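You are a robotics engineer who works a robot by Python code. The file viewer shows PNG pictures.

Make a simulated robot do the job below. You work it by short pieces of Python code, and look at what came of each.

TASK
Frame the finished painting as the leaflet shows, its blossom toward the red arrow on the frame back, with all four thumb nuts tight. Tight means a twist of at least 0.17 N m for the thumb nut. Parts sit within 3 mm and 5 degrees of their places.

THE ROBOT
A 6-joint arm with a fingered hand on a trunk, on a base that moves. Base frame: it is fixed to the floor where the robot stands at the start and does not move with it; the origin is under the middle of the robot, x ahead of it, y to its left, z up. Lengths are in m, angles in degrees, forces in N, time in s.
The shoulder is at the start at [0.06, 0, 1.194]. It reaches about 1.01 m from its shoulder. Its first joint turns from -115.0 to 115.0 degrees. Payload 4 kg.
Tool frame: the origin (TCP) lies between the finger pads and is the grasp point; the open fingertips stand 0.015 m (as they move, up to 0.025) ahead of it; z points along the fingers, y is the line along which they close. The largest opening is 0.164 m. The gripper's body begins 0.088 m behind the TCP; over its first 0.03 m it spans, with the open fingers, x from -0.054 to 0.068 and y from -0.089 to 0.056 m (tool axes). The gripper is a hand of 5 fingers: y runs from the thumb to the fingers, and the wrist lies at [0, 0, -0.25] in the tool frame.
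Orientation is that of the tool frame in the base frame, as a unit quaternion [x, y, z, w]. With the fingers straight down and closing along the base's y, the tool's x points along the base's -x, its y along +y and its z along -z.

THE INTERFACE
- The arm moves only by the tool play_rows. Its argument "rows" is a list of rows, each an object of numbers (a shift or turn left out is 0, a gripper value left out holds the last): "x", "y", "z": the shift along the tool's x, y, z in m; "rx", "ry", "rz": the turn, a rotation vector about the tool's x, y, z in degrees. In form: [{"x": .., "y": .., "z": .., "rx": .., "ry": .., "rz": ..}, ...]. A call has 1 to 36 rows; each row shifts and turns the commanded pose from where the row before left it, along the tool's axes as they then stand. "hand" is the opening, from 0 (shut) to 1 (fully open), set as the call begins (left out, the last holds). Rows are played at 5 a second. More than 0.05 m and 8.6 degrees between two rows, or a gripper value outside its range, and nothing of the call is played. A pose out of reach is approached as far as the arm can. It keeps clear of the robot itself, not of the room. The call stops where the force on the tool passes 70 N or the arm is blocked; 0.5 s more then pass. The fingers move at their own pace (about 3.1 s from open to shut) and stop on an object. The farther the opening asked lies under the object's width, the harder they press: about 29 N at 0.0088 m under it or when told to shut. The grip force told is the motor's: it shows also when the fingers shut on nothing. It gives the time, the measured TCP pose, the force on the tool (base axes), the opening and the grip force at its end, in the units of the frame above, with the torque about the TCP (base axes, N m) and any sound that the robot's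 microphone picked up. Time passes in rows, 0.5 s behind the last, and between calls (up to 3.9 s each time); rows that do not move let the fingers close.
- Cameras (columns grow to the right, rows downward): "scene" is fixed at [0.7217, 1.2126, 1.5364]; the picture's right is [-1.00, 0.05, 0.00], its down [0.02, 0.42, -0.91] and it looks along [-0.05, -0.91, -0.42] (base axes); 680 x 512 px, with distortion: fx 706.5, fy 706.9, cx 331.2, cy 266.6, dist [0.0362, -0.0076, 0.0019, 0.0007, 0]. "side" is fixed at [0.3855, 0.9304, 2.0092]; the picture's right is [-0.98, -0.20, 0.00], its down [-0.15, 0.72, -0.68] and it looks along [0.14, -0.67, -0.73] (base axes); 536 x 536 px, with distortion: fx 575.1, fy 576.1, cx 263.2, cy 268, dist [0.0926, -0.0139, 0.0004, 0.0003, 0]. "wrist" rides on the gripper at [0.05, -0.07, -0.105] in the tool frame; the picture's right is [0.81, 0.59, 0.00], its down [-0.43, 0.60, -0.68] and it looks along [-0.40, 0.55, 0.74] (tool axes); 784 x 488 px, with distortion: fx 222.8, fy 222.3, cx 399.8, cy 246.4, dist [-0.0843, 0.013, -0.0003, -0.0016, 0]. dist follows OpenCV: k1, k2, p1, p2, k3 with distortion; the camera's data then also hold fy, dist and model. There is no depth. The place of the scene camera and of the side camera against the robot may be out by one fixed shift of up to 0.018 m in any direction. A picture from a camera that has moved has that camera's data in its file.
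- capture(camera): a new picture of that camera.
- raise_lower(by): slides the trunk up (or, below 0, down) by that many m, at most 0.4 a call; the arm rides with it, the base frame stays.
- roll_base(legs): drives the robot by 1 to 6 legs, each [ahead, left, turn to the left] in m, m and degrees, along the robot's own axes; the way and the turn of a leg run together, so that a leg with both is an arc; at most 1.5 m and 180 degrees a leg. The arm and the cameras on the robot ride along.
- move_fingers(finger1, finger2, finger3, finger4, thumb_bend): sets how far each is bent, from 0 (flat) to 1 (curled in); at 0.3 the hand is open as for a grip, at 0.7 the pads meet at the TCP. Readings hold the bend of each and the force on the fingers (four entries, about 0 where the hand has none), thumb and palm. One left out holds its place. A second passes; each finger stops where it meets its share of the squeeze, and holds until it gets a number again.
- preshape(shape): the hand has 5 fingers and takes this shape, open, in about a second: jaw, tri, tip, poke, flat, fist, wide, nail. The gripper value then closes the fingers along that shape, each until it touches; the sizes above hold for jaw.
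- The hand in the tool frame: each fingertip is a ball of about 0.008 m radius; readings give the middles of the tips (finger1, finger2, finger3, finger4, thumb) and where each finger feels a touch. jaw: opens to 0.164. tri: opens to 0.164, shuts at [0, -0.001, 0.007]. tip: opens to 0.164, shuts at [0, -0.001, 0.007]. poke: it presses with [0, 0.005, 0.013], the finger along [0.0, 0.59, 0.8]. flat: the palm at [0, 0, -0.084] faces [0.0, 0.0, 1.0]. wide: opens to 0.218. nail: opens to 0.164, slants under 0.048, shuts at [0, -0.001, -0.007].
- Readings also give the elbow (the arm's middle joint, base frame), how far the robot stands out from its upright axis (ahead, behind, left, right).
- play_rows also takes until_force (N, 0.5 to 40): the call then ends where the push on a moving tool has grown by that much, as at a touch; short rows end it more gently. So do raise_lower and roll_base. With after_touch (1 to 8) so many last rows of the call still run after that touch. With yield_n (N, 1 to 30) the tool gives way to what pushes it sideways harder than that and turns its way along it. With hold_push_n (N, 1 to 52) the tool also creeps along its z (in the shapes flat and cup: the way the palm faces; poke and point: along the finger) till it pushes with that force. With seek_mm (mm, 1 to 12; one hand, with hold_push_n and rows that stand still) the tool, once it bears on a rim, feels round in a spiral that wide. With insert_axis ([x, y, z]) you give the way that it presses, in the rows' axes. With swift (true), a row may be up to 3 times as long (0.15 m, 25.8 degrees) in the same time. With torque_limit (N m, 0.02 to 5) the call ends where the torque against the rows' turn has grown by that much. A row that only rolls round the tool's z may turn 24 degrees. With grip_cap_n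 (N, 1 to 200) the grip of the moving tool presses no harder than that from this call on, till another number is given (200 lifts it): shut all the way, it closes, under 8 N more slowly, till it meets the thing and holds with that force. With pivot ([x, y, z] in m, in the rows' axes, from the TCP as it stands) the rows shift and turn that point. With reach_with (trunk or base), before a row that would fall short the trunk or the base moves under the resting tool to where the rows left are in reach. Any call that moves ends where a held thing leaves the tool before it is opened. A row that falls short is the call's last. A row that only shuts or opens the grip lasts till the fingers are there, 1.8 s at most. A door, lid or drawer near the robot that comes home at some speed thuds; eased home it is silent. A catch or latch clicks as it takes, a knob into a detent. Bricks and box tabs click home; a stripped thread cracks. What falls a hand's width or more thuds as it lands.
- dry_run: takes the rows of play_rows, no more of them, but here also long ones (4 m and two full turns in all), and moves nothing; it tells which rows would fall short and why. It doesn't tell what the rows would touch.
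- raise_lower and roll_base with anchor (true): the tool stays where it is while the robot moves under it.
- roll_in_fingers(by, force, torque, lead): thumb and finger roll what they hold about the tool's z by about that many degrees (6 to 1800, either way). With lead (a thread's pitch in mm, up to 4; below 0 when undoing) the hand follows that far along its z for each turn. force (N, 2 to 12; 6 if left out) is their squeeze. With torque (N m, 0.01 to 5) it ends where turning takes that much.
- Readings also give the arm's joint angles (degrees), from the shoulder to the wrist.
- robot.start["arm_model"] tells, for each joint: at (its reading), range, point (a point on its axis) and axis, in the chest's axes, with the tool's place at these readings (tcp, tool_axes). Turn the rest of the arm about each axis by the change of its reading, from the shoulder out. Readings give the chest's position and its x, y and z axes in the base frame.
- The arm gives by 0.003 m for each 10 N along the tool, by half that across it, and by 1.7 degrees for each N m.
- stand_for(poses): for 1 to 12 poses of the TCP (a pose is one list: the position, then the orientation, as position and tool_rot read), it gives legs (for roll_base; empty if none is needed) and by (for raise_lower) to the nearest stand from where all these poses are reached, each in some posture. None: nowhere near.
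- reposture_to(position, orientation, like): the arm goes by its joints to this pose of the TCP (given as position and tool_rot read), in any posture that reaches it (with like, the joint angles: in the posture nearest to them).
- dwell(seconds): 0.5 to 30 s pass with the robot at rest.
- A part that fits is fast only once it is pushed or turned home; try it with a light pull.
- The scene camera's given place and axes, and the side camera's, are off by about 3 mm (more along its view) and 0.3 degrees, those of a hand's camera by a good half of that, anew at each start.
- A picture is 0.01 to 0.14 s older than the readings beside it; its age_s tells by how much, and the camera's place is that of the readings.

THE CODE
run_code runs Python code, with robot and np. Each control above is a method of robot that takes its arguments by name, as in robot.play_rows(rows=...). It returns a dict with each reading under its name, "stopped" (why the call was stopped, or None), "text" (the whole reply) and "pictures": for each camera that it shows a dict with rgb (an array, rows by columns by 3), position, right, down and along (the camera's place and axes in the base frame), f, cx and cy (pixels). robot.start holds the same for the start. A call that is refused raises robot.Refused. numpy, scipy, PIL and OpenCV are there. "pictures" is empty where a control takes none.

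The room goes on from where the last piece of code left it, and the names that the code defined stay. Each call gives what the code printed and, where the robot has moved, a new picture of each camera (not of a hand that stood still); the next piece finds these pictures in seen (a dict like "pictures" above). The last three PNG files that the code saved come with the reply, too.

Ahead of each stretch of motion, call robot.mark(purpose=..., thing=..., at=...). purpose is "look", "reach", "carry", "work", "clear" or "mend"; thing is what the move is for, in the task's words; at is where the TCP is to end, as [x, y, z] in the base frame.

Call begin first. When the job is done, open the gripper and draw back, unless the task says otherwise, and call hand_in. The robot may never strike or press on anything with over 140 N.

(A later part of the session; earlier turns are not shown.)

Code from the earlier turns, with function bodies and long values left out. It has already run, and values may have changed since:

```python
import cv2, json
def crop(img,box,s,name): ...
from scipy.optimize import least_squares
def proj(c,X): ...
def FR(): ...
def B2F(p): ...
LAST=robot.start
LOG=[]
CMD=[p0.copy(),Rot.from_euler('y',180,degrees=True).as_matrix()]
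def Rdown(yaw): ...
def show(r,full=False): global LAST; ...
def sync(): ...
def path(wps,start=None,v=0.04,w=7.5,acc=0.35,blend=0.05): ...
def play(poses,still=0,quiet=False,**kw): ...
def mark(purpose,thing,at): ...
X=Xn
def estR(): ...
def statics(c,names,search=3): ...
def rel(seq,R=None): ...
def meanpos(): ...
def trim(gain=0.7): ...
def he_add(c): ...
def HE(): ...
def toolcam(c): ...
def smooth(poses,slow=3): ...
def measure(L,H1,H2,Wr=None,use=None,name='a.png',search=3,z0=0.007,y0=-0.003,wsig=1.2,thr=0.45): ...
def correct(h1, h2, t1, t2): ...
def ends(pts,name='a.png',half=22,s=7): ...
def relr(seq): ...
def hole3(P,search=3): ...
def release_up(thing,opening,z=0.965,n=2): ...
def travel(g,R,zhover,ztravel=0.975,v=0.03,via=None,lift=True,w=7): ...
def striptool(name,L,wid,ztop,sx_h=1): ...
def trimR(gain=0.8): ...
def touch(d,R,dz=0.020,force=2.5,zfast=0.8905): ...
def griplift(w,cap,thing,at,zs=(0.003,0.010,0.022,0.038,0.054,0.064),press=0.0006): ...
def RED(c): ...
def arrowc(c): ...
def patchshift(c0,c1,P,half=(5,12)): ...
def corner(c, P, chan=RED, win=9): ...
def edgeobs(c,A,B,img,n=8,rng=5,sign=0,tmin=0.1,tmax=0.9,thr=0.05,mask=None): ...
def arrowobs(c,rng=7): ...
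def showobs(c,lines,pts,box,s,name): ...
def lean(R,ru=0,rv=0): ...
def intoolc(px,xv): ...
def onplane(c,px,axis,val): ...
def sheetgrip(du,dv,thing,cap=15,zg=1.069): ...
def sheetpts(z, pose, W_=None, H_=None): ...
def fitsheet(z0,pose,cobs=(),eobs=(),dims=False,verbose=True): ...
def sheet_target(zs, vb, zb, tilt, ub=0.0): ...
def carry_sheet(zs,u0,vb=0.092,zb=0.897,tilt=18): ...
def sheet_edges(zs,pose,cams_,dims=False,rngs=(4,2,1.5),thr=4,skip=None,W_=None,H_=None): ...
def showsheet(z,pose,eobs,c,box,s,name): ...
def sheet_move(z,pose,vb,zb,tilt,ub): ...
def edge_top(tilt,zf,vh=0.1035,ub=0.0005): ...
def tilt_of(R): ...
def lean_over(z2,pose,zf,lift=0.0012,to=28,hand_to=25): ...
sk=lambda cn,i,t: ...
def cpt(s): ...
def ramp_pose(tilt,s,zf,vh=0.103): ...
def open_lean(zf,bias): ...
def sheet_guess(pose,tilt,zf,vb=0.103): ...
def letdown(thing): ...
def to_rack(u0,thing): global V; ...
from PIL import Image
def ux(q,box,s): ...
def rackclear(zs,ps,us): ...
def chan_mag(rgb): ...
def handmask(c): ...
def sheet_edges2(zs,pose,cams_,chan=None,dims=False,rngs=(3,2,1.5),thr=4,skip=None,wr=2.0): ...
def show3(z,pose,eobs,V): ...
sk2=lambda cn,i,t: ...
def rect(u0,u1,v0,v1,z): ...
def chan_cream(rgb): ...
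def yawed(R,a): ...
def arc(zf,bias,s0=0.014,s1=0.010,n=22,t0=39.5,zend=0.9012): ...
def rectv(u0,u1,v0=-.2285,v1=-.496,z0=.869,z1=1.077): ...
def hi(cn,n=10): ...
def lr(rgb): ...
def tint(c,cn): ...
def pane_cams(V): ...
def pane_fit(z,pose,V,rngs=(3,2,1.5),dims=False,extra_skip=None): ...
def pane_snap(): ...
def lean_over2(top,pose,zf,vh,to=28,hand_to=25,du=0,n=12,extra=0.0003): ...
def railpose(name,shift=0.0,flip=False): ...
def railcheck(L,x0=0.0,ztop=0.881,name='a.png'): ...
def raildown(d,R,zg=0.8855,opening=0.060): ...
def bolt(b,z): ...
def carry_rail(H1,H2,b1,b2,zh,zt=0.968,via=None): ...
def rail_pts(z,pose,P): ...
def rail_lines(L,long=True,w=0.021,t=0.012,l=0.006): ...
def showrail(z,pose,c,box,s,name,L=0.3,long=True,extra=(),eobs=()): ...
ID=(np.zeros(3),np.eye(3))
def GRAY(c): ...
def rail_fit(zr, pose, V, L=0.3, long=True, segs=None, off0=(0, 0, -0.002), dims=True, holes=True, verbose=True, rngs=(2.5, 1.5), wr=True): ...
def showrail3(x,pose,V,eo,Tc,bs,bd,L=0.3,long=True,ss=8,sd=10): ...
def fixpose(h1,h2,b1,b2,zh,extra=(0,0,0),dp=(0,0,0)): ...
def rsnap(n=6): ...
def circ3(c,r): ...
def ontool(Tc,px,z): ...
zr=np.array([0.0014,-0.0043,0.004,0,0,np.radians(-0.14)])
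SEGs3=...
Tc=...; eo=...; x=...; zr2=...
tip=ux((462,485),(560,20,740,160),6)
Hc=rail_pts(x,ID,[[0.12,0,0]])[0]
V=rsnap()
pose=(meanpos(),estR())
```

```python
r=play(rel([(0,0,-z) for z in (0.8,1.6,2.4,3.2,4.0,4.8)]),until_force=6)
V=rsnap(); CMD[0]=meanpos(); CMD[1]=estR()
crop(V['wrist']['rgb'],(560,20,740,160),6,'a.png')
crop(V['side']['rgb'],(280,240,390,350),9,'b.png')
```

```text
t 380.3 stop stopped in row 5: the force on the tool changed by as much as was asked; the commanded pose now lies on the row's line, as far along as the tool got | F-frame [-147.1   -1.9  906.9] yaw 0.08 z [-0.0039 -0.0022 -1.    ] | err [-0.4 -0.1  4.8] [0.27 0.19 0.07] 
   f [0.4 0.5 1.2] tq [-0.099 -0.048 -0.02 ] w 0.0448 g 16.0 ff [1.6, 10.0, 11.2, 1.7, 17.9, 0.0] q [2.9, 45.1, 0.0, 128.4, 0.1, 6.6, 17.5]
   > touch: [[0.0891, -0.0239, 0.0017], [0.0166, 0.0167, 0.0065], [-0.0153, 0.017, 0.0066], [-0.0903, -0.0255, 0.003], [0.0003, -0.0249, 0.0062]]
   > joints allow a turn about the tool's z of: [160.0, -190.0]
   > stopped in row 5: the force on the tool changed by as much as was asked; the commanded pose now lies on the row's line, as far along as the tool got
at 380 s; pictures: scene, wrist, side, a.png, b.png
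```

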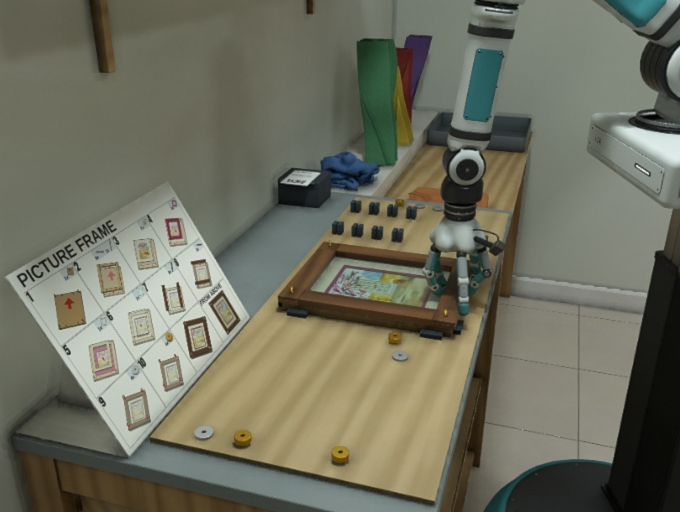

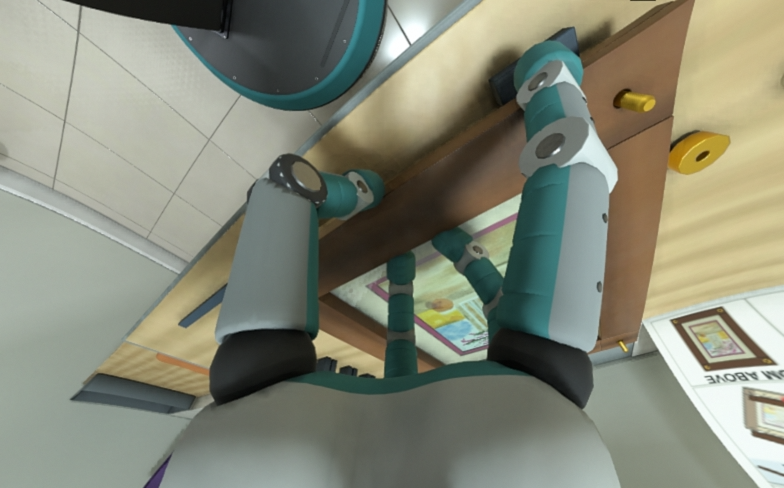

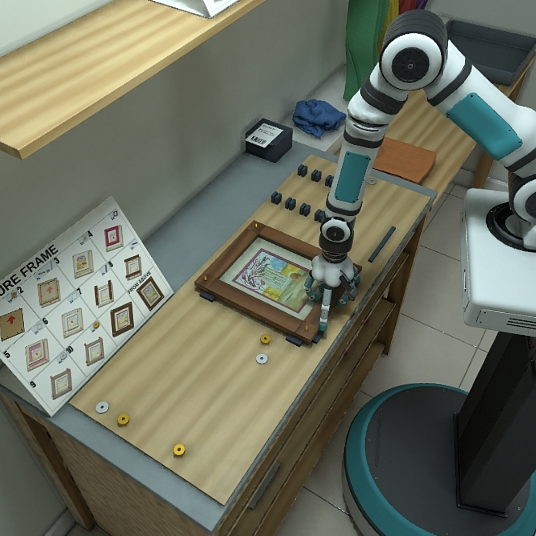

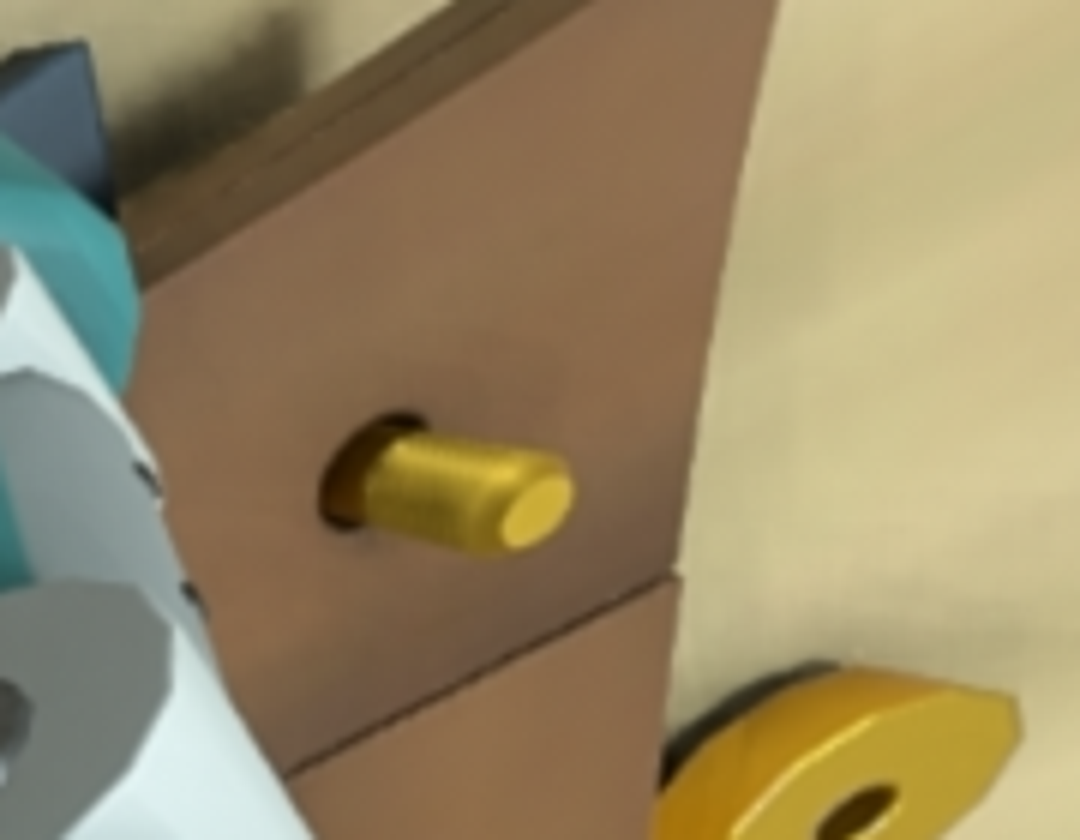

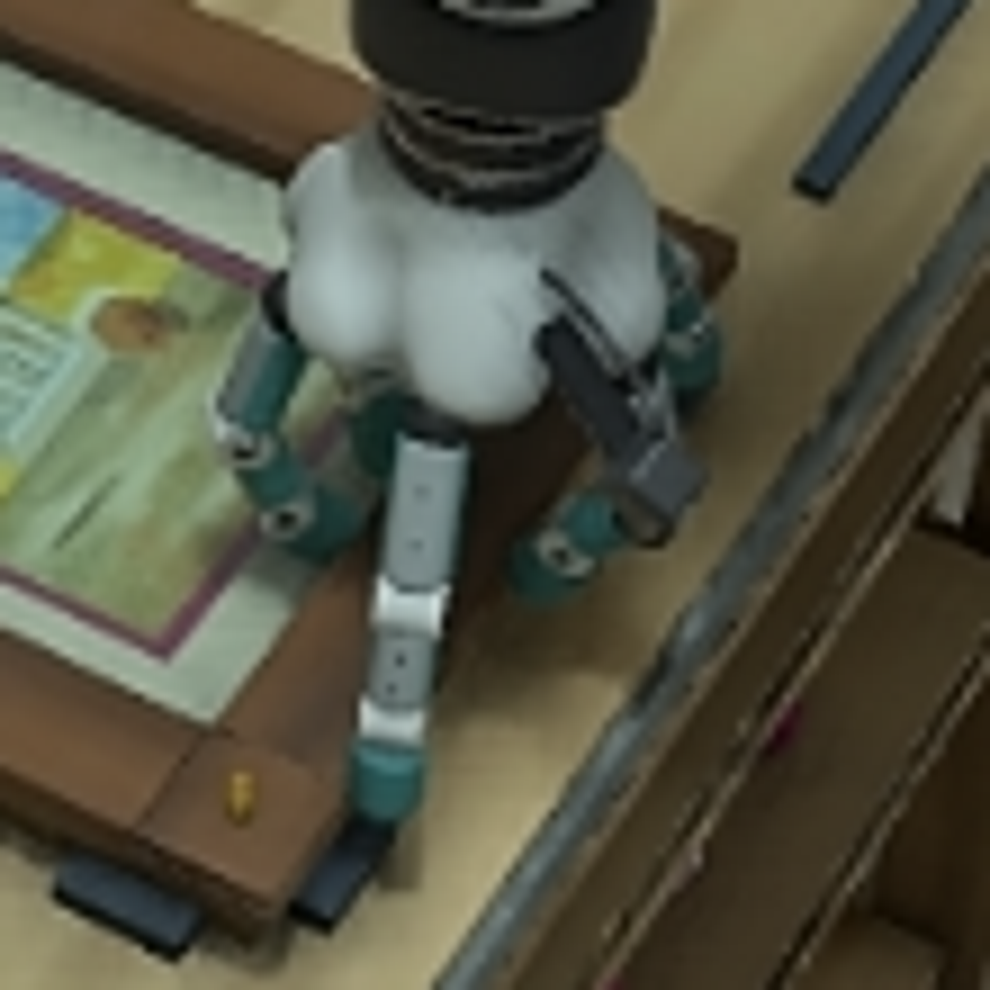

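```python
seenw=set()
for L_ in LOG:
    if L_['shape'] in ('nail','tip'):
        k=(L_['shape'],round(L_['width'],3))
        if k in seenw: continue
        seenw.add(k)
        t=[l for l in L_['text'].split('\n') if l.startswith('touch')]
        print(L_['clock'],L_['shape'],L_['width'],'z',round(L_['position'][2],4),L_['bend'],L_['fingertips'],L_['finger forces'],t)
print({k:np.round(B2F(v)*1000,1) for k,v in X.items() if k[0] in 'WN'})
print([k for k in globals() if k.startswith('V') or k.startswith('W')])
```

```text
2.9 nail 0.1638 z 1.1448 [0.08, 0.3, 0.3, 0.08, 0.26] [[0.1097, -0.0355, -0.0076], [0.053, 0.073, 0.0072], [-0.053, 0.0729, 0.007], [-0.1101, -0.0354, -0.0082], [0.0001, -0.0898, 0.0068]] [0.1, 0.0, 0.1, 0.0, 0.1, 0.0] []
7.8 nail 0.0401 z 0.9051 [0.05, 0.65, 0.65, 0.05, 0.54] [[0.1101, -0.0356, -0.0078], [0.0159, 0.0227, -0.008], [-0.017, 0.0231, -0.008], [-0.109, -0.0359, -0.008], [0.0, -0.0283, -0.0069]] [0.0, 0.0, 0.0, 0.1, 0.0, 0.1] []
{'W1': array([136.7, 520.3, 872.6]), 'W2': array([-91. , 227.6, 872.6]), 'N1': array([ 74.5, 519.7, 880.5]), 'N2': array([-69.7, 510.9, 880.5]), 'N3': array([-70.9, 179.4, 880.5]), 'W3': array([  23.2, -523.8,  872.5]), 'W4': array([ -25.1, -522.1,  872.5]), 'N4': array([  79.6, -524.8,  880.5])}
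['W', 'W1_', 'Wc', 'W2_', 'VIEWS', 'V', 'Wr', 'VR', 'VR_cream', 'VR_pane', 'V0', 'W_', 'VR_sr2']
at 380 s; pictures: none, as the robot has not moved
```

```python
release_up('short rail',0.060,n=2)
g=X['W4'].copy(); g[2]=0.874; Rg=Rdown(-2)
up=CMD[0]+FR()@np.array([0.004,-0.012,0]); up[2]=0.957
r=play(path([(CMD[0]+[0,0,0.025],CMD[1]),(up,CMD[1])],v=0.02,acc=0.35,blend=0.01))
r=show(robot.preshape(shape='nail'))
mark('reach','washer',g)
r=play(travel(g,Rg,0.897,ztravel=0.957,lift=False),still=1,hand=0.040/0.164); trim(); trimR()
print(r['fingertips'])
V=rsnap(); he_add(V['wrist'])
crop(V['wrist']['rgb'],(250,90,570,350),4,'a.png')
crop(V['scene']['rgb'],(380,140,490,230),9,'b.png'); crop(V['side']['rgb'],(325,125,425,215),9,'c.png')
```

```text
t 382.2 stop None | F-frame [-147.1   -2.   906.6] yaw 0.08 z [-0.0044  0.0006 -1.    ] | err [-0.4 -0.1 -0.3] [0.13 0.06 0.01] 
   f [ 0.6  1.2 -0.1] tq [ 0.041  0.005 -0.02 ] w 0.0616 g 0.0 ff [0.0, 0.0, 0.0, 0.0, 0.0, 0.0] q [3.0, 45.1, 0.0, 128.4, 1.1, 6.6, 16.5]
   > mean force: [-0.12, 0.22, 0.6]
   > joints allow a turn about the tool's z of: [160.0, -190.0]
t 383.7 stop None | F-frame [-143.8  -14.1  957. ] yaw 0.08 z [-0.0044  0.0006 -1.    ] | err [-1.1 -0.2  0. ] [0.13 0.06 0.01] 
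   f [-0.4 -0.4  0.2] tq [-0.011  0.028 -0.01 ] w 0.0616 g 0.1 ff [0.0, 0.1, 0.1, 0.0, 0.1, 0.0] q [5.0, 36.1, 0.0, 132.0, 0.7, 12.1, 14.8]
   > joints allow a turn about the tool's z of: [160.0, -190.0]
t 384.6 stop None | F-frame [-143.8  -14.   956.9] yaw 0.08 z [-0.0044  0.0006 -1.    ] | err [-1.2 -0.1 -0.1] [0.13 0.06 0.01] 
   f [-0.9  0.3  0.6] tq [ 0.012  0.026 -0.01 ] w 0.1631 g 0.0 ff [0.0, 0.0, 0.1, 0.1, 0.1, 0.0] q [5.0, 36.1, 0.0, 131.9, 0.5, 12.1, 15.0]
ik: maxerr 0.000 min [  6.  36.   0.  75.  -0.  12. -40.] max [ 62.  66.   0. 132.   0.  42.  15.] step [4. 2. 0. 5. 0. 3. 4.] n 27
t 391.1 stop None | F-frame [ -25.2 -521.5  895. ] yaw -1.82 z [ 0.0035  0.0049 -1.    ] | err [-0.1  0.5 -2. ] [ 0.28 -0.2   0.18] 
   f [0.  0.4 0.5] tq [ 0.006  0.013 -0.01 ] w 0.0397 g 0.0 ff [0.0, 0.0, 0.0, 0.1, 0.1, 0.0] q [61.9, 66.2, 0.0, 75.5, 0.4, 38.3, -39.8]
   > joints allow a turn about the tool's z of: [210.0, -130.0]
[[0.1129, -0.0363, -0.0111], [0.0168, 0.0223, -0.0068], [-0.0173, 0.023, -0.007], [-0.1114, -0.0362, -0.0095], [0.0009, -0.028, -0.0072]]
at 391 s; pictures: scene, wrist, side, a.png, b.png, c.png
```

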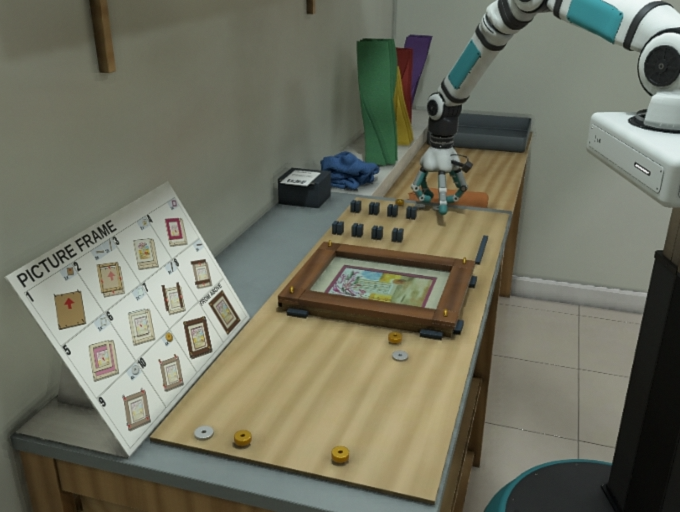

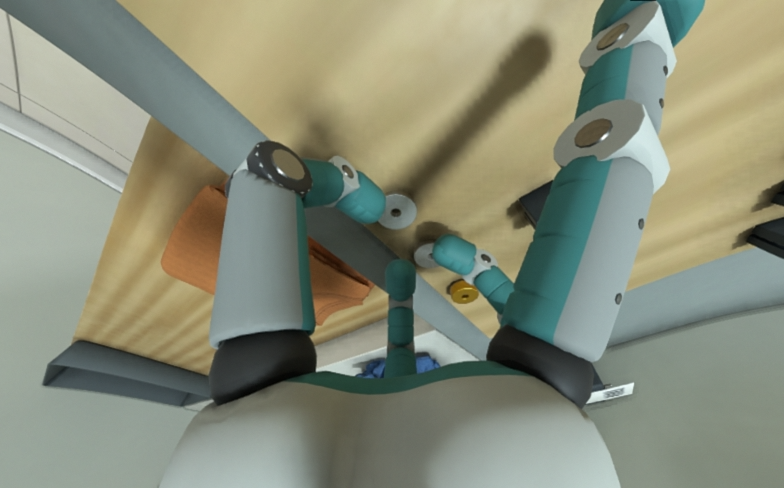

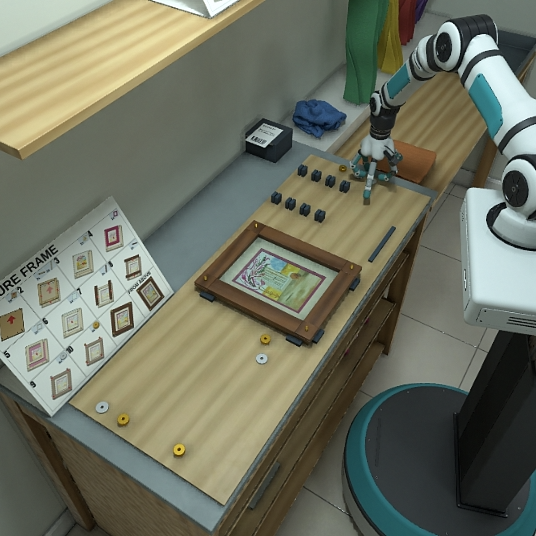

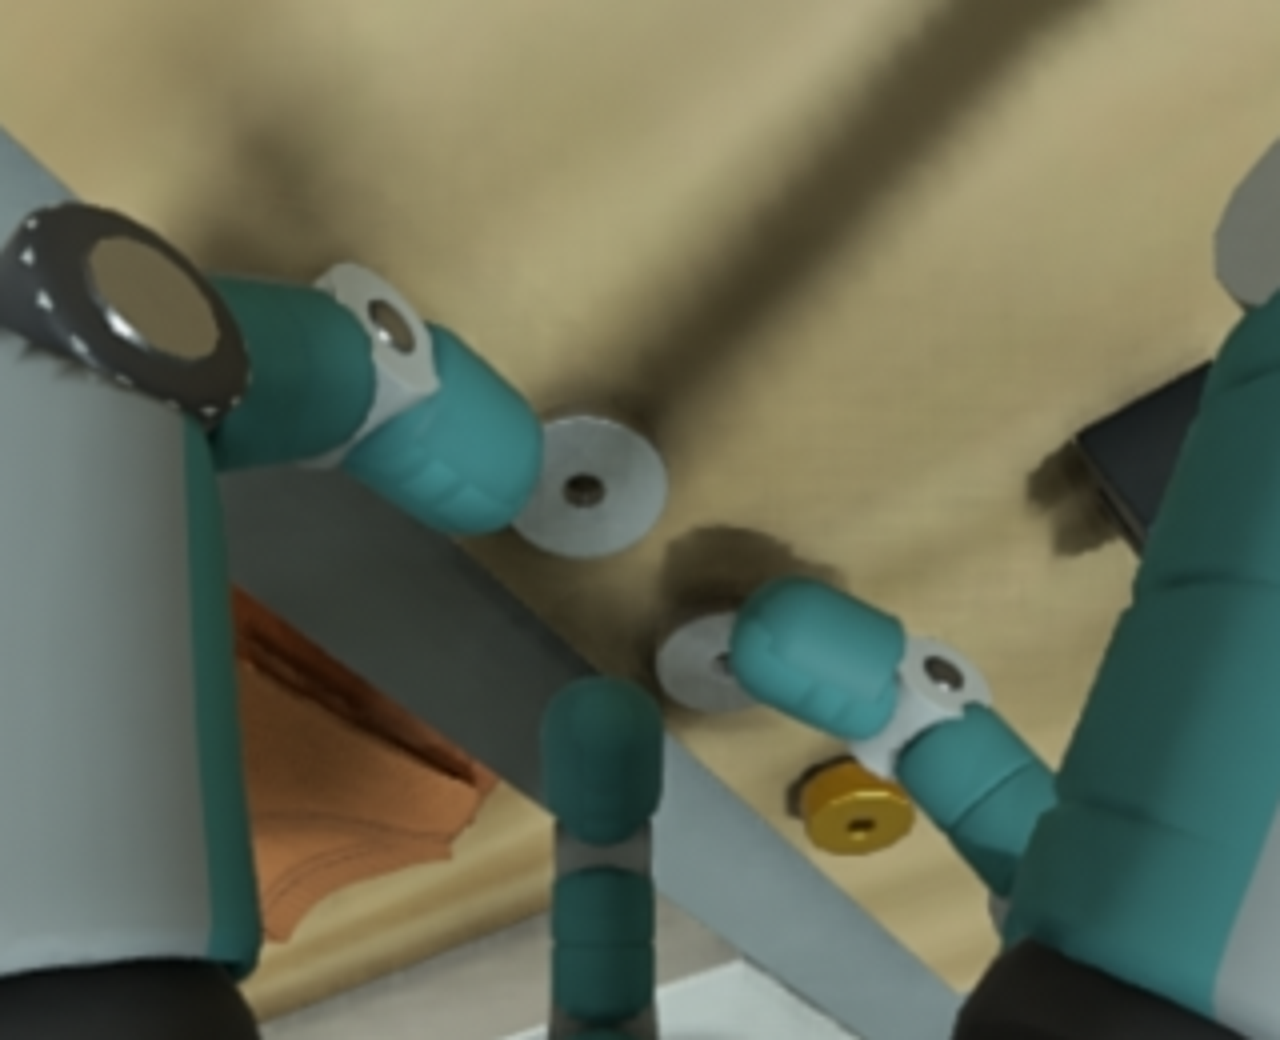

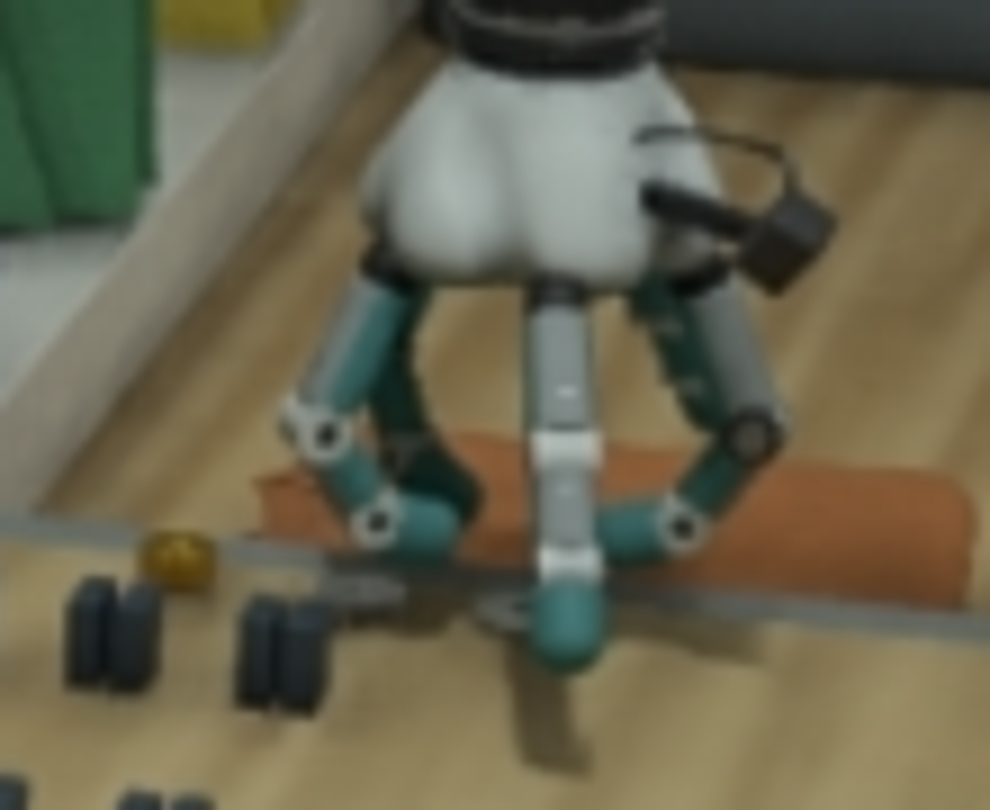

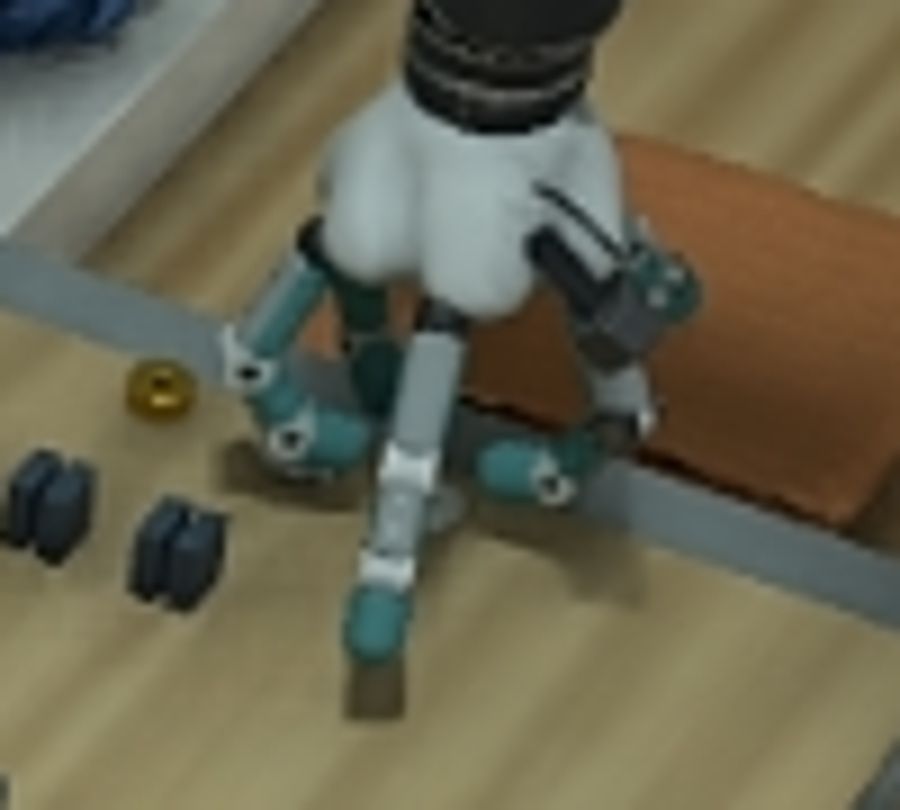

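```python
print(LAST['clock'],LAST['shape'],LAST['width'],np.round(B2F(meanpos())*1000,1),np.round(B2F(CMD[0])*1000,1))
def ringpts(C,r,n,a):
    e1=np.cross([0,1.,0],n); e1/=np.linalg.norm(e1); e2=np.cross(n,e1)
    return C+r*(np.cos(a)[:,None]*e1+np.sin(a)[:,None]*e2)
def ringedges(c,C,r,n,angs,rng=3,img=None,thr=4):
    img=c['rgb'].astype(np.float32) if img is None else img; out=[]
    for a in np.radians(angs):
        P=ringpts(C,r,n,np.array([a-.01,a,a+.01])); q=proj(c,P); t=q[2]-q[0]; t/=np.linalg.norm(t); nr=np.array([-t[1],t[0]])
        if nr@(q[1]-proj(c,C))<0: nr=-nr
        d=np.arange(-rng,rng+.01,.1); pts=(q[1]+d[:,None]*nr).astype(np.float32)
        v=cv2.remap(img,pts[:,:1].copy(),pts[:,1:].copy(),cv2.INTER_CUBIC).reshape(len(d),-1)
        k=np.exp(-np.arange(-12,13)**2/32.); k/=k.sum()
        v=np.stack([np.convolve(np.pad(b,12,'edge'),k,'valid') for b in v.T],1)
        m=np.linalg.norm(np.gradient(v,axis=0)*10,axis=1); i=np.argmax(m)
        if m[i]>thr and 2<i<len(d)-3: out.append((a,q[1]+d[i]*nr,nr))
    return out
def ringfit(c,C,rings,n=np.array([0,0,1.]),sz=0.0007,sr=0.0003,sn=0.01,rngs=(3,1.6),name=None,box=None,s=12,verbose=True):
    # rings: list of (radius, dz along n, angles)
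    C0=np.array(C,float); n0=np.array(n,float); r0=np.array([a[0] for a in rings]); x=np.concatenate([C0,[0,0],r0])
    N=lambda x:(n0+[x[3],x[4],0])/np.linalg.norm(n0+[x[3],x[4],0])
    for rng in rngs:
        E=[ringedges(c,x[:3]+N(x)*dz,x[5+i],N(x),an,rng=rng if r_>0.005 else min(rng,1.8)) for i,(r_,dz,an) in enumerate(rings)]
        def f(x):
            r=[[(x[2]-C0[2])/sz],x[3:5]/sn,(x[5:]-r0)/sr]
            for i,e in enumerate(E):
                if e:
                    q=proj(c,ringpts(x[:3]+N(x)*rings[i][1],x[5+i],N(x),np.array([a[0] for a in e])))
                    r.append(((q-np.array([a[1] for a in e]))*np.array([a[2] for a in e])).sum(1)/0.25)
            return np.concatenate(r)
        S=least_squares(f,x,x_scale=1e-3,loss='cauchy'); x=S.x
    if verbose: print('centre',np.round(x[:3]*1000,2),'tilt',np.round(np.degrees(x[3:5]),1),'radii',np.round(x[5:]*1000,2),'med res px',np.round(np.median(np.abs(S.fun[3+len(rings):]))*.25,2),'n',[len(e) for e in E])
    if name:
        q=proj(c,x[:3]); box=box or (int(q[0])-40,int(q[1])-35,int(q[0])+40,int(q[1])+35)
        im=Image.fromarray(c['rgb']).crop(box); im=np.array(im.resize((im.width*s,im.height*s),Image.BICUBIC)); F_=lambda q:(q-np.array(box[:2])+.5)*s-.5
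        for i,e in enumerate(E):
            q=F_(proj(c,ringpts(x[:3]+N(x)*rings[i][1],x[5+i],N(x),np.linspace(0,2*np.pi,73)))); cv2.polylines(im,[np.round(q*16).astype(np.int32)],False,(0,255,0),1,cv2.LINE_AA,4)
            for a in e: cv2.circle(im,tuple(int(round(b)) for b in F_(a[1])),2,(255,0,0),-1)
        Image.fromarray(im).save(name)
    return x[:3],N(x),x[5:]
Tc=toolcam(V['wrist']); zt=meanpos()[2]-0.8725
C=ontool(Tc,ux((585,489),(250,90,570,350),4),zt); print(C*1000)
nup=estR().T@[0,0,-1.]
Cw,nw,rw=ringfit(Tc,C,[(0.014,0,np.arange(-70,200,7)),(0.0037,0,np.arange(0,360,20))],n=nup,name='a.png')
print(np.round(B2F(meanpos()+estR()@Cw)*1000,1))
```

```text
391.1 nail 0.0397 [ -25.3 -521.8  895.6] [ -25.2 -521.9  896. ]
[-1.293  -2.3136 23.1314]
centre [-1.77 -2.23 23.15] tilt [-1.7 -0.4] radii [14.01  3.39] med res px 0.07 n [38, 18]
[ -27.5 -523.4  872.5]
at 391 s; pictures: a.png
```

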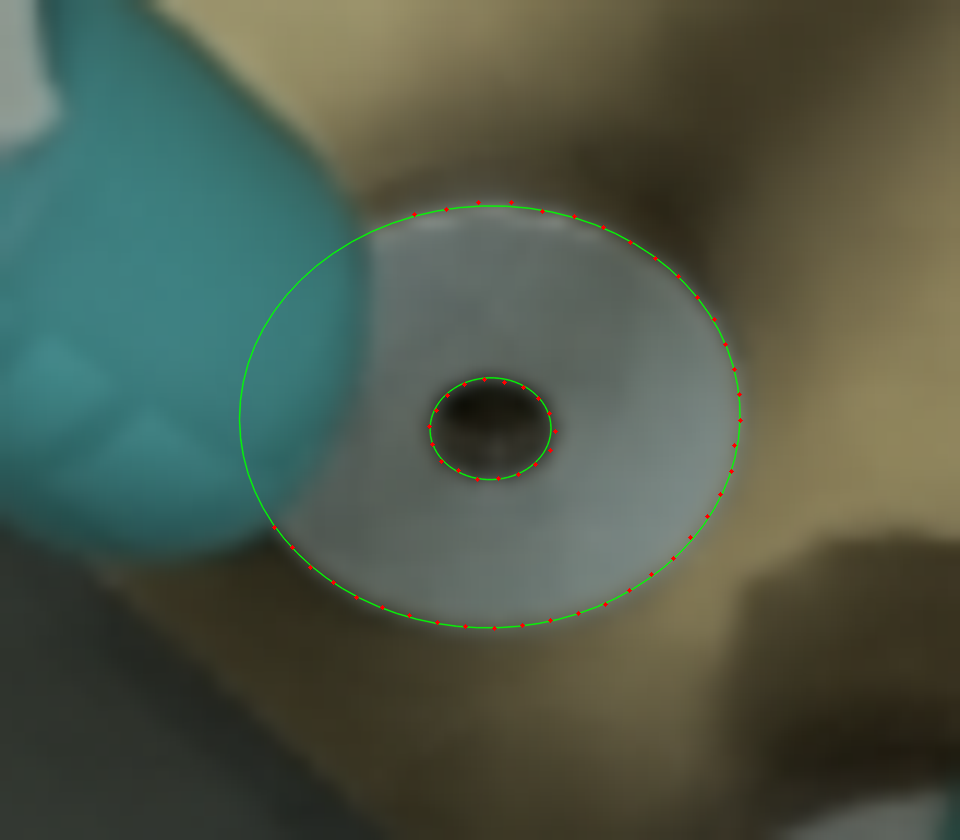

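```python
def naildown(tgt,zs=0.8785,zend=0.868,force=3):
    c=CMD[0].copy(); d=tgt-meanpos(); d[2]=0; z0=meanpos()[2]; zz=[]; z=z0; st=0.002
    while z>zs+0.0005: z=max(zs,z-st); zz.append(z); st=min(0.0045,st+0.0015)
    zz+=list(np.arange(z-0.0015,zend,-0.0015))
    ps=[(c+d*min(1,(i+1)/3)+[0,0,z-z0],CMD[1].copy()) for i,z in enumerate(zz)]
    r=play(ps,until_force=force); CMD[0]=meanpos(); CMD[1]=estR(); return r
tgt=meanpos()+estR()@(Cw-np.array([0,-0.0005,0]))
r=naildown(tgt); print(r['fingertips'],np.round(B2F(meanpos())*1000,1))
V=rsnap(); he_add(V['wrist']); Tc=toolcam(V['wrist'])
Cw,nw,rw=ringfit(Tc,np.array([0,0,meanpos()[2]-0.8725]),[(0.014,0,np.arange(-70,200,7)),(0.0034,0,np.arange(0,360,20))],n=estR().T@[0,0,-1.],name='a.png',rngs=(4,3,1.6),sr=0.0001,sz=0.002)
crop(V['scene']['rgb'],(380,140,490,230),9,'b.png')
```

```text
t 394.2 stop stopped in row 12: the force on the tool changed by as much as was asked; the commanded pose now lies on the row's line, as far along as the tool got | F-frame [ -25.2 -523.3  869.5] yaw -1.82 z [ 0.0035  0.0049 -1.    ] | err [1.8 0.2 1.1] [ 0.06 -0.09  0.05] 
   f [ 0.6 -0.3  1.2] tq [-0.025 -0.02  -0.01 ] w 0.0398 g 0.1 ff [0.0, 0.4, 0.7, 0.1, 0.0, 0.0] q [62.1, 69.7, 0.0, 73.2, 0.4, 37.2, -40.0]
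   > touch: [-, -, [-0.0163, 0.02, -0.0006], -, -]
   > joints allow a turn about the tool's z of: [210.0, -130.0]
   > stopped in row 12: the force on the tool changed by as much as was asked; the commanded pose now lies on the row's line, as far along as the tool got
[[0.1129, -0.0363, -0.0111], [0.0166, 0.0218, -0.0068], [-0.016, 0.0223, -0.0065], [-0.1114, -0.0362, -0.0095], [0.0009, -0.028, -0.0072]] [ -26.4 -523.2  869.6]
centre [-0.29 -0.86 -2.98] tilt [-1.2  0.8] radii [13.99  3.43] med res px 0.1 n [39, 18]
at 394 s; pictures: scene, wrist, side, a.png, b.png
```

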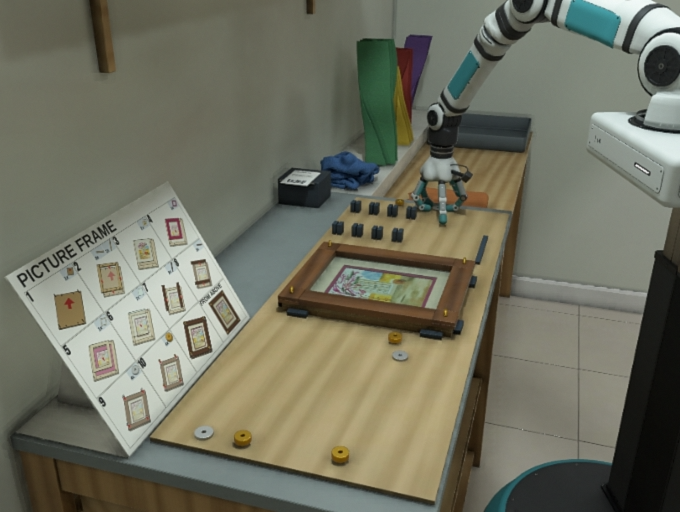

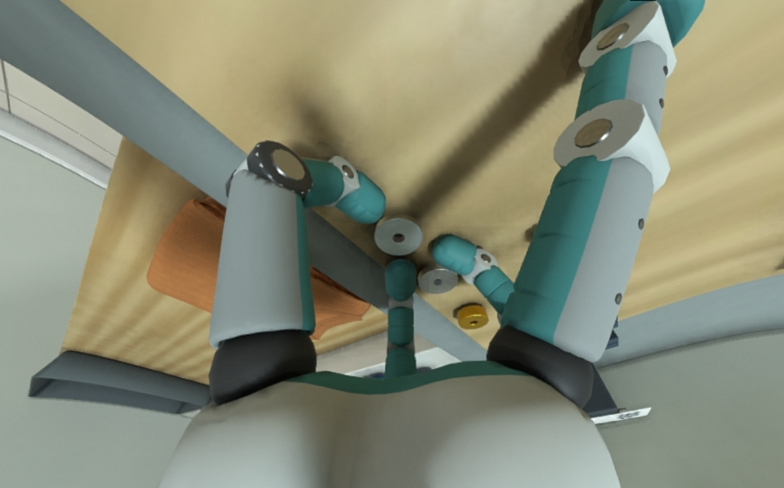

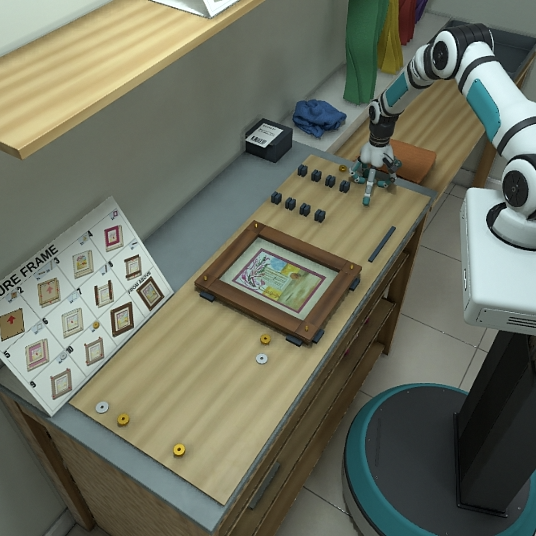

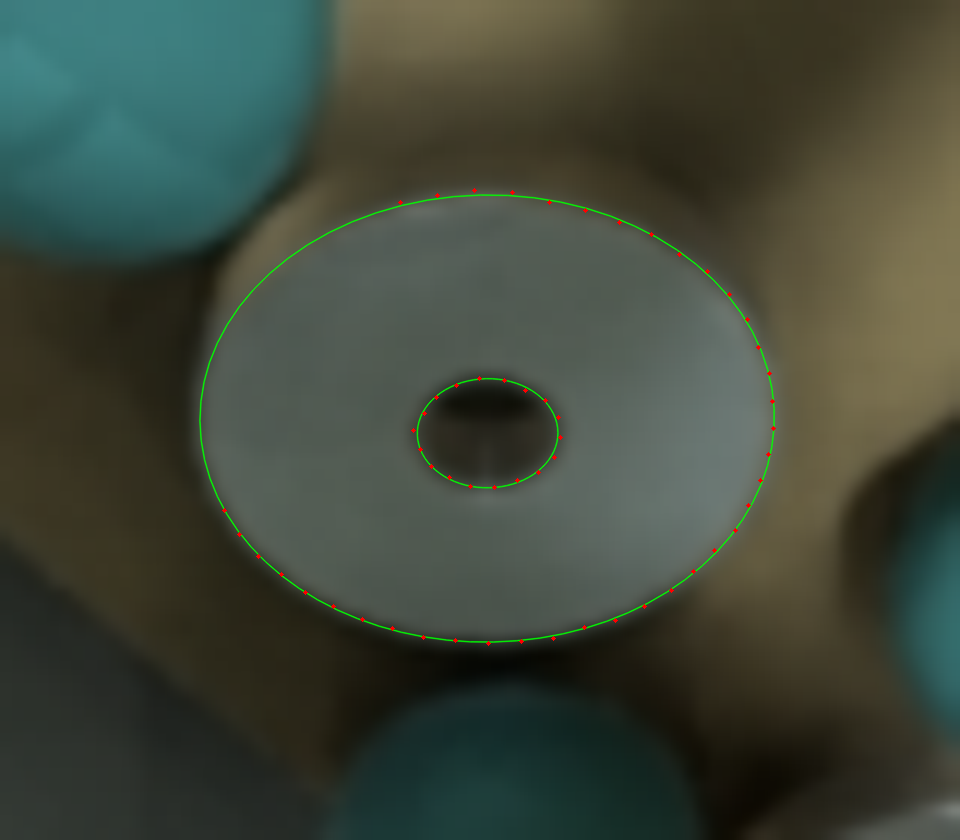

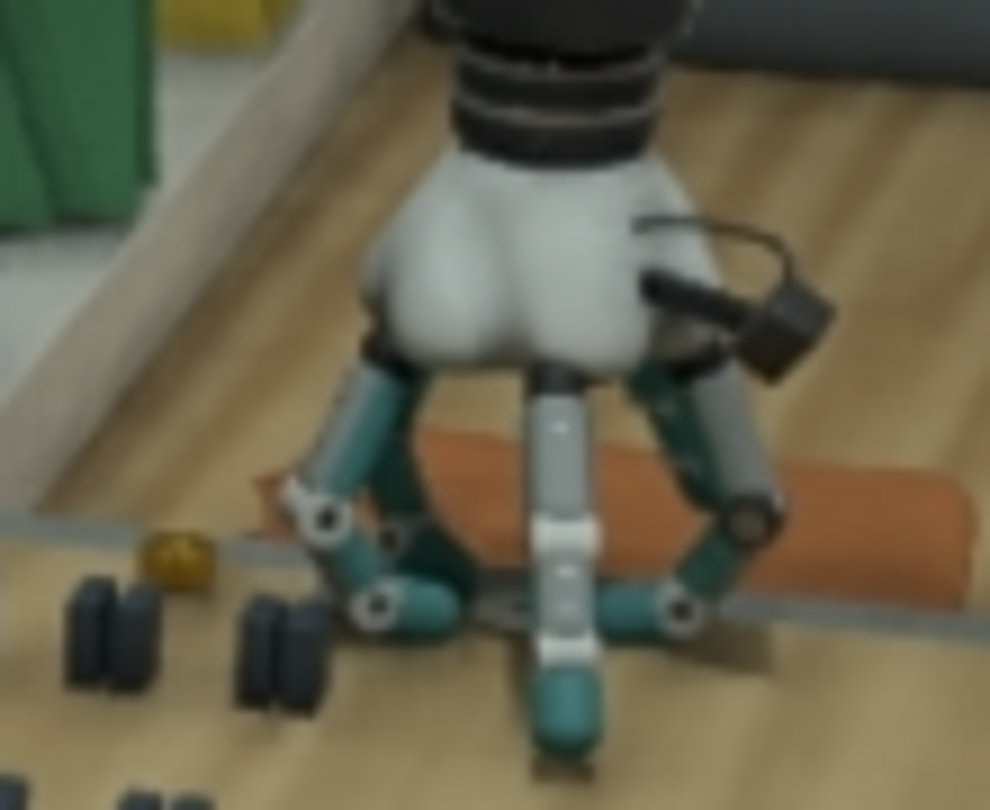

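```python
r=play([],still=5,hand=0.0,grip_cap_n=5,hold_push_n=3); sync(); print(r['fingertips'],r['bend'])
V=rsnap(); he_add(V['wrist']); Tc=toolcam(V['wrist']); CMD[0]=meanpos(); CMD[1]=estR()
crop(V['wrist']['rgb'],(340,180,470,300),8,'a.png')
crop(V['scene']['rgb'],(380,140,490,230),9,'b.png')
```

```text
t 395.9 stop None | F-frame [ -25.4 -522.9  869.4] yaw -1.82 z [-0.0014  0.0084 -1.    ] | err [ 0.9  0.3 -0.2] [0.18 0.18 0.02] 
   f [-0.3 -0.1  5.2] tq [0.265 0.09  0.   ] w 0.0236 g 5.8 ff [2.6, 2.1, 2.5, 0.0, 3.6, 0.0] q [62.1, 69.9, 0.0, 72.8, 0.7, 37.6, -40.2]
   > mean force: [0.61, 0.13, 3.08]
   > touch: [[0.1061, -0.0338, 0.0015], [0.0067, 0.0111, -0.0046], [-0.0092, 0.0103, -0.0045], -, [-0.0003, -0.0139, -0.0044]]
   > joints allow a turn about the tool's z of: [210.0, -130.0]
[[0.1057, -0.0338, -0.005], [0.0111, 0.0158, -0.0083], [-0.0119, 0.0163, -0.0084], [-0.0995, -0.032, -0.0002], [0.0001, -0.0192, -0.0086]] [0.12, 0.71, 0.7, 0.17, 0.58]
at 396 s; pictures: scene, wrist, side, a.png, b.png
```

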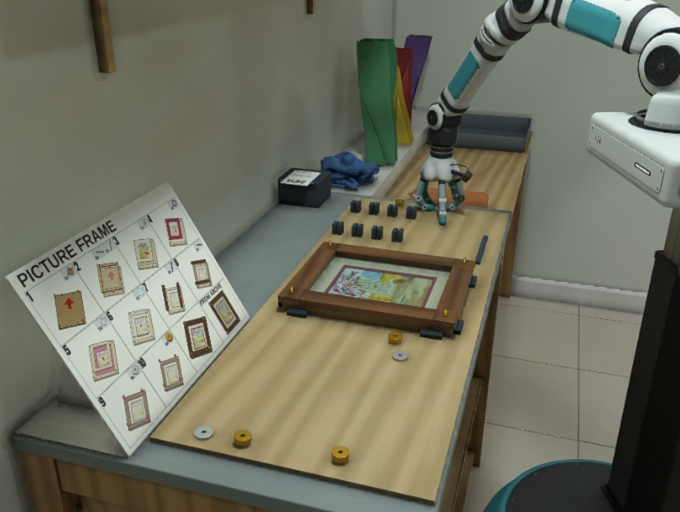

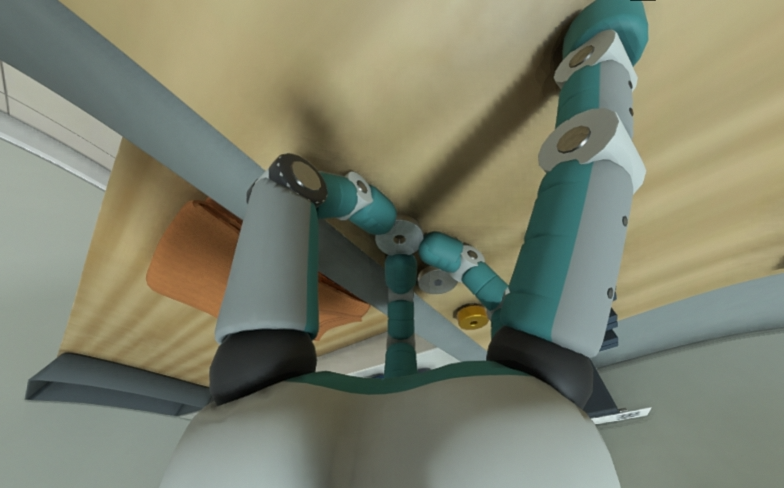

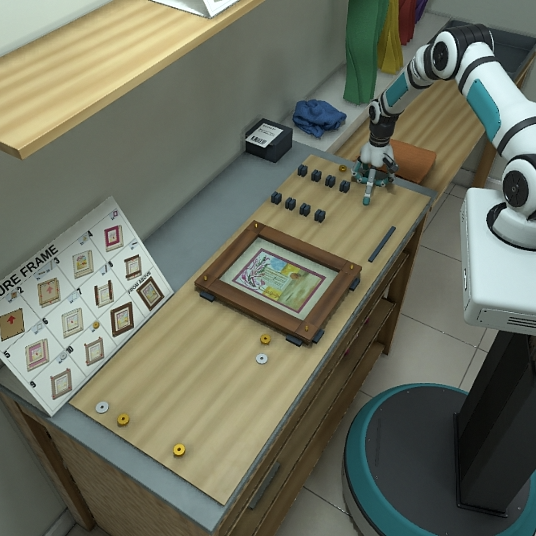

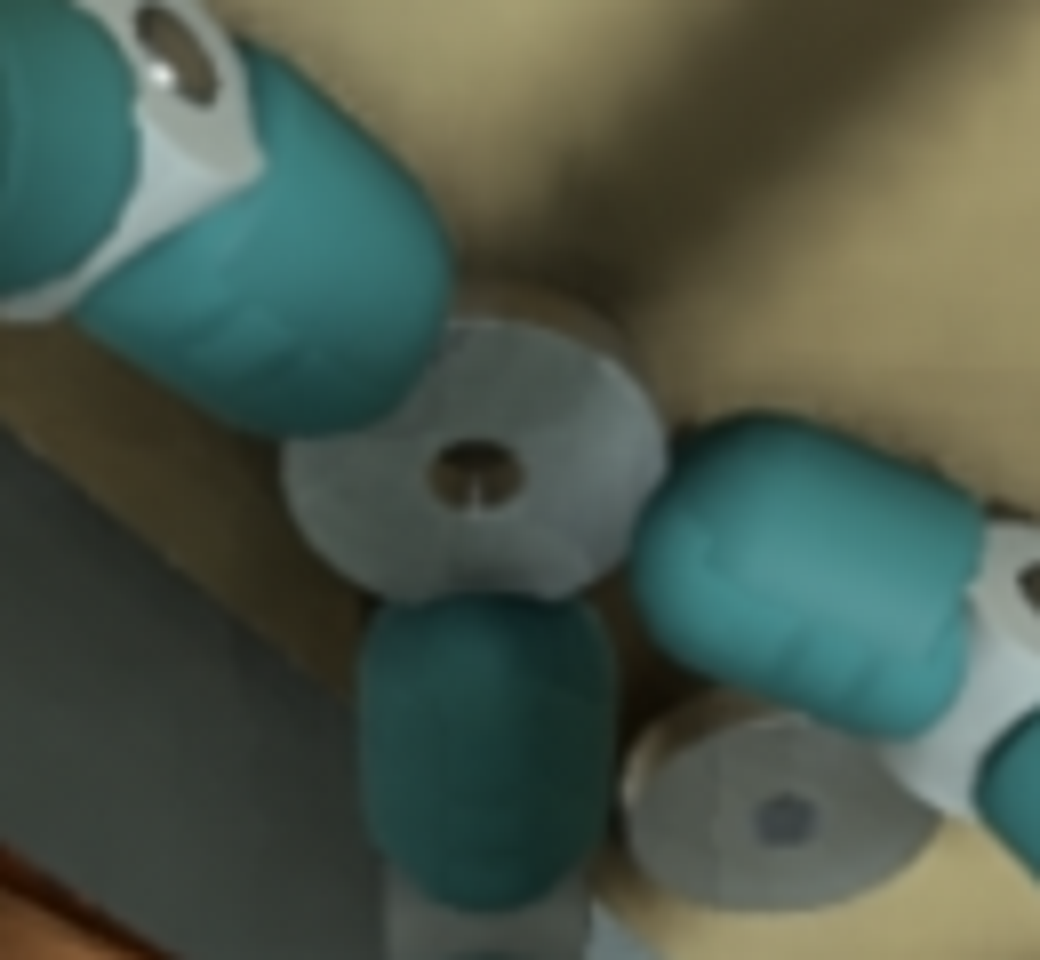

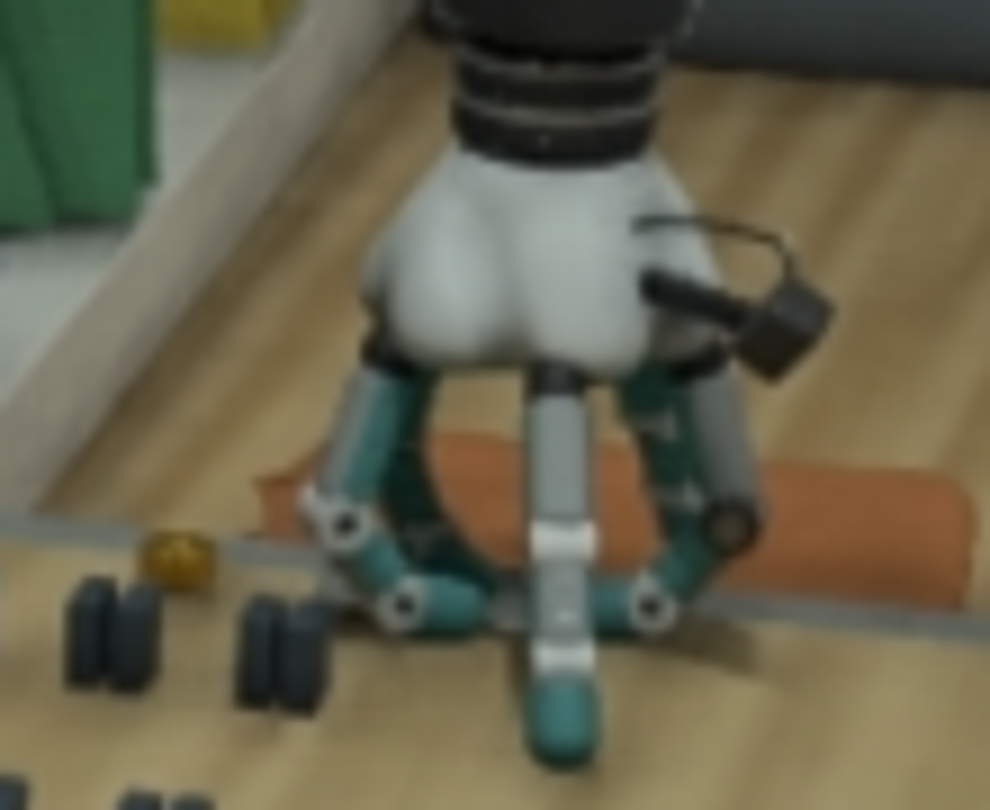

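```python
r=show(robot.move_fingers(finger1=0.0,finger4=0.0)); print(r['bend'],r['fingertips'])
CMD[0]=meanpos(); CMD[1]=estR()
mark('carry','washer',bolt('b',0.903))
r=play(rel([(0,0,z) for z in (2,7,15,23,31,39,47,53)])); print(r['bend'],r['fingertips'])
V=rsnap(); he_add(V['wrist']); Tc=toolcam(V['wrist'])
crop(V['wrist']['rgb'],(340,180,470,300),8,'a.png')
crop(V['scene']['rgb'],(380,130,490,220),9,'b.png')
```

```text
t 396.8 stop None | F-frame [ -25.3 -523.2  869.1] yaw -1.82 z [ 0.0002  0.0072 -1.    ] | err [ 0.8 -0.4 -0.4] [-0.12 -0.06  0.04] 
   f [-0.1  0.8  3.9] tq [0.032 0.001 0.   ] w 0.0949 g 5.3 ff [0.1, 2.9, 2.9, 0.1, 4.6, 0.0] q [62.1, 69.8, 0.0, 73.0, 0.4, 37.2, -40.0]
   > mean force: [0.14, 0.49, 3.93]
   > touch: [-, [0.0083, 0.0103, -0.0053], [-0.0084, 0.0111, -0.0037], -, [0.0001, -0.0139, -0.0045]]
[0.09, 0.71, 0.71, 0.17, 0.58] [[0.109, -0.0348, -0.0066], [0.0111, 0.0158, -0.0083], [-0.0104, 0.0164, -0.0077], [-0.0999, -0.033, -0.0018], [0.0001, -0.0192, -0.0086]]
t 398.8 stop None | F-frame [ -26.5 -523.5  920.8] yaw -1.82 z [ 0.0035  0.0049 -1.    ] | err [-0.4 -0.  -1.6] [-0.05 -0.15  0.02] 
   f [ 0.3 -1.1 -0.5] tq [-0.007  0.019  0.   ] w 0.0969 g 3.0 ff [0.0, 1.6, 1.5, 0.0, 2.5, 0.1] q [62.1, 63.0, 0.0, 77.5, 0.4, 39.6, -40.0]
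   > touch: [-, [0.007, 0.0118, -0.0012], [-0.011, 0.0085, -0.0012], -, [0.0016, -0.0141, -0.001]]
   > joints allow a turn about the tool's z of: [210.0, -130.0]
[0.05, 0.71, 0.71, 0.1, 0.59] [[0.1113, -0.0351, -0.009], [0.0105, 0.0147, -0.0078], [-0.0119, 0.016, -0.008], [-0.1088, -0.0358, -0.0087], [0.0001, -0.0192, -0.0086]]
at 399 s; pictures: scene, wrist, side, a.png, b.png
```

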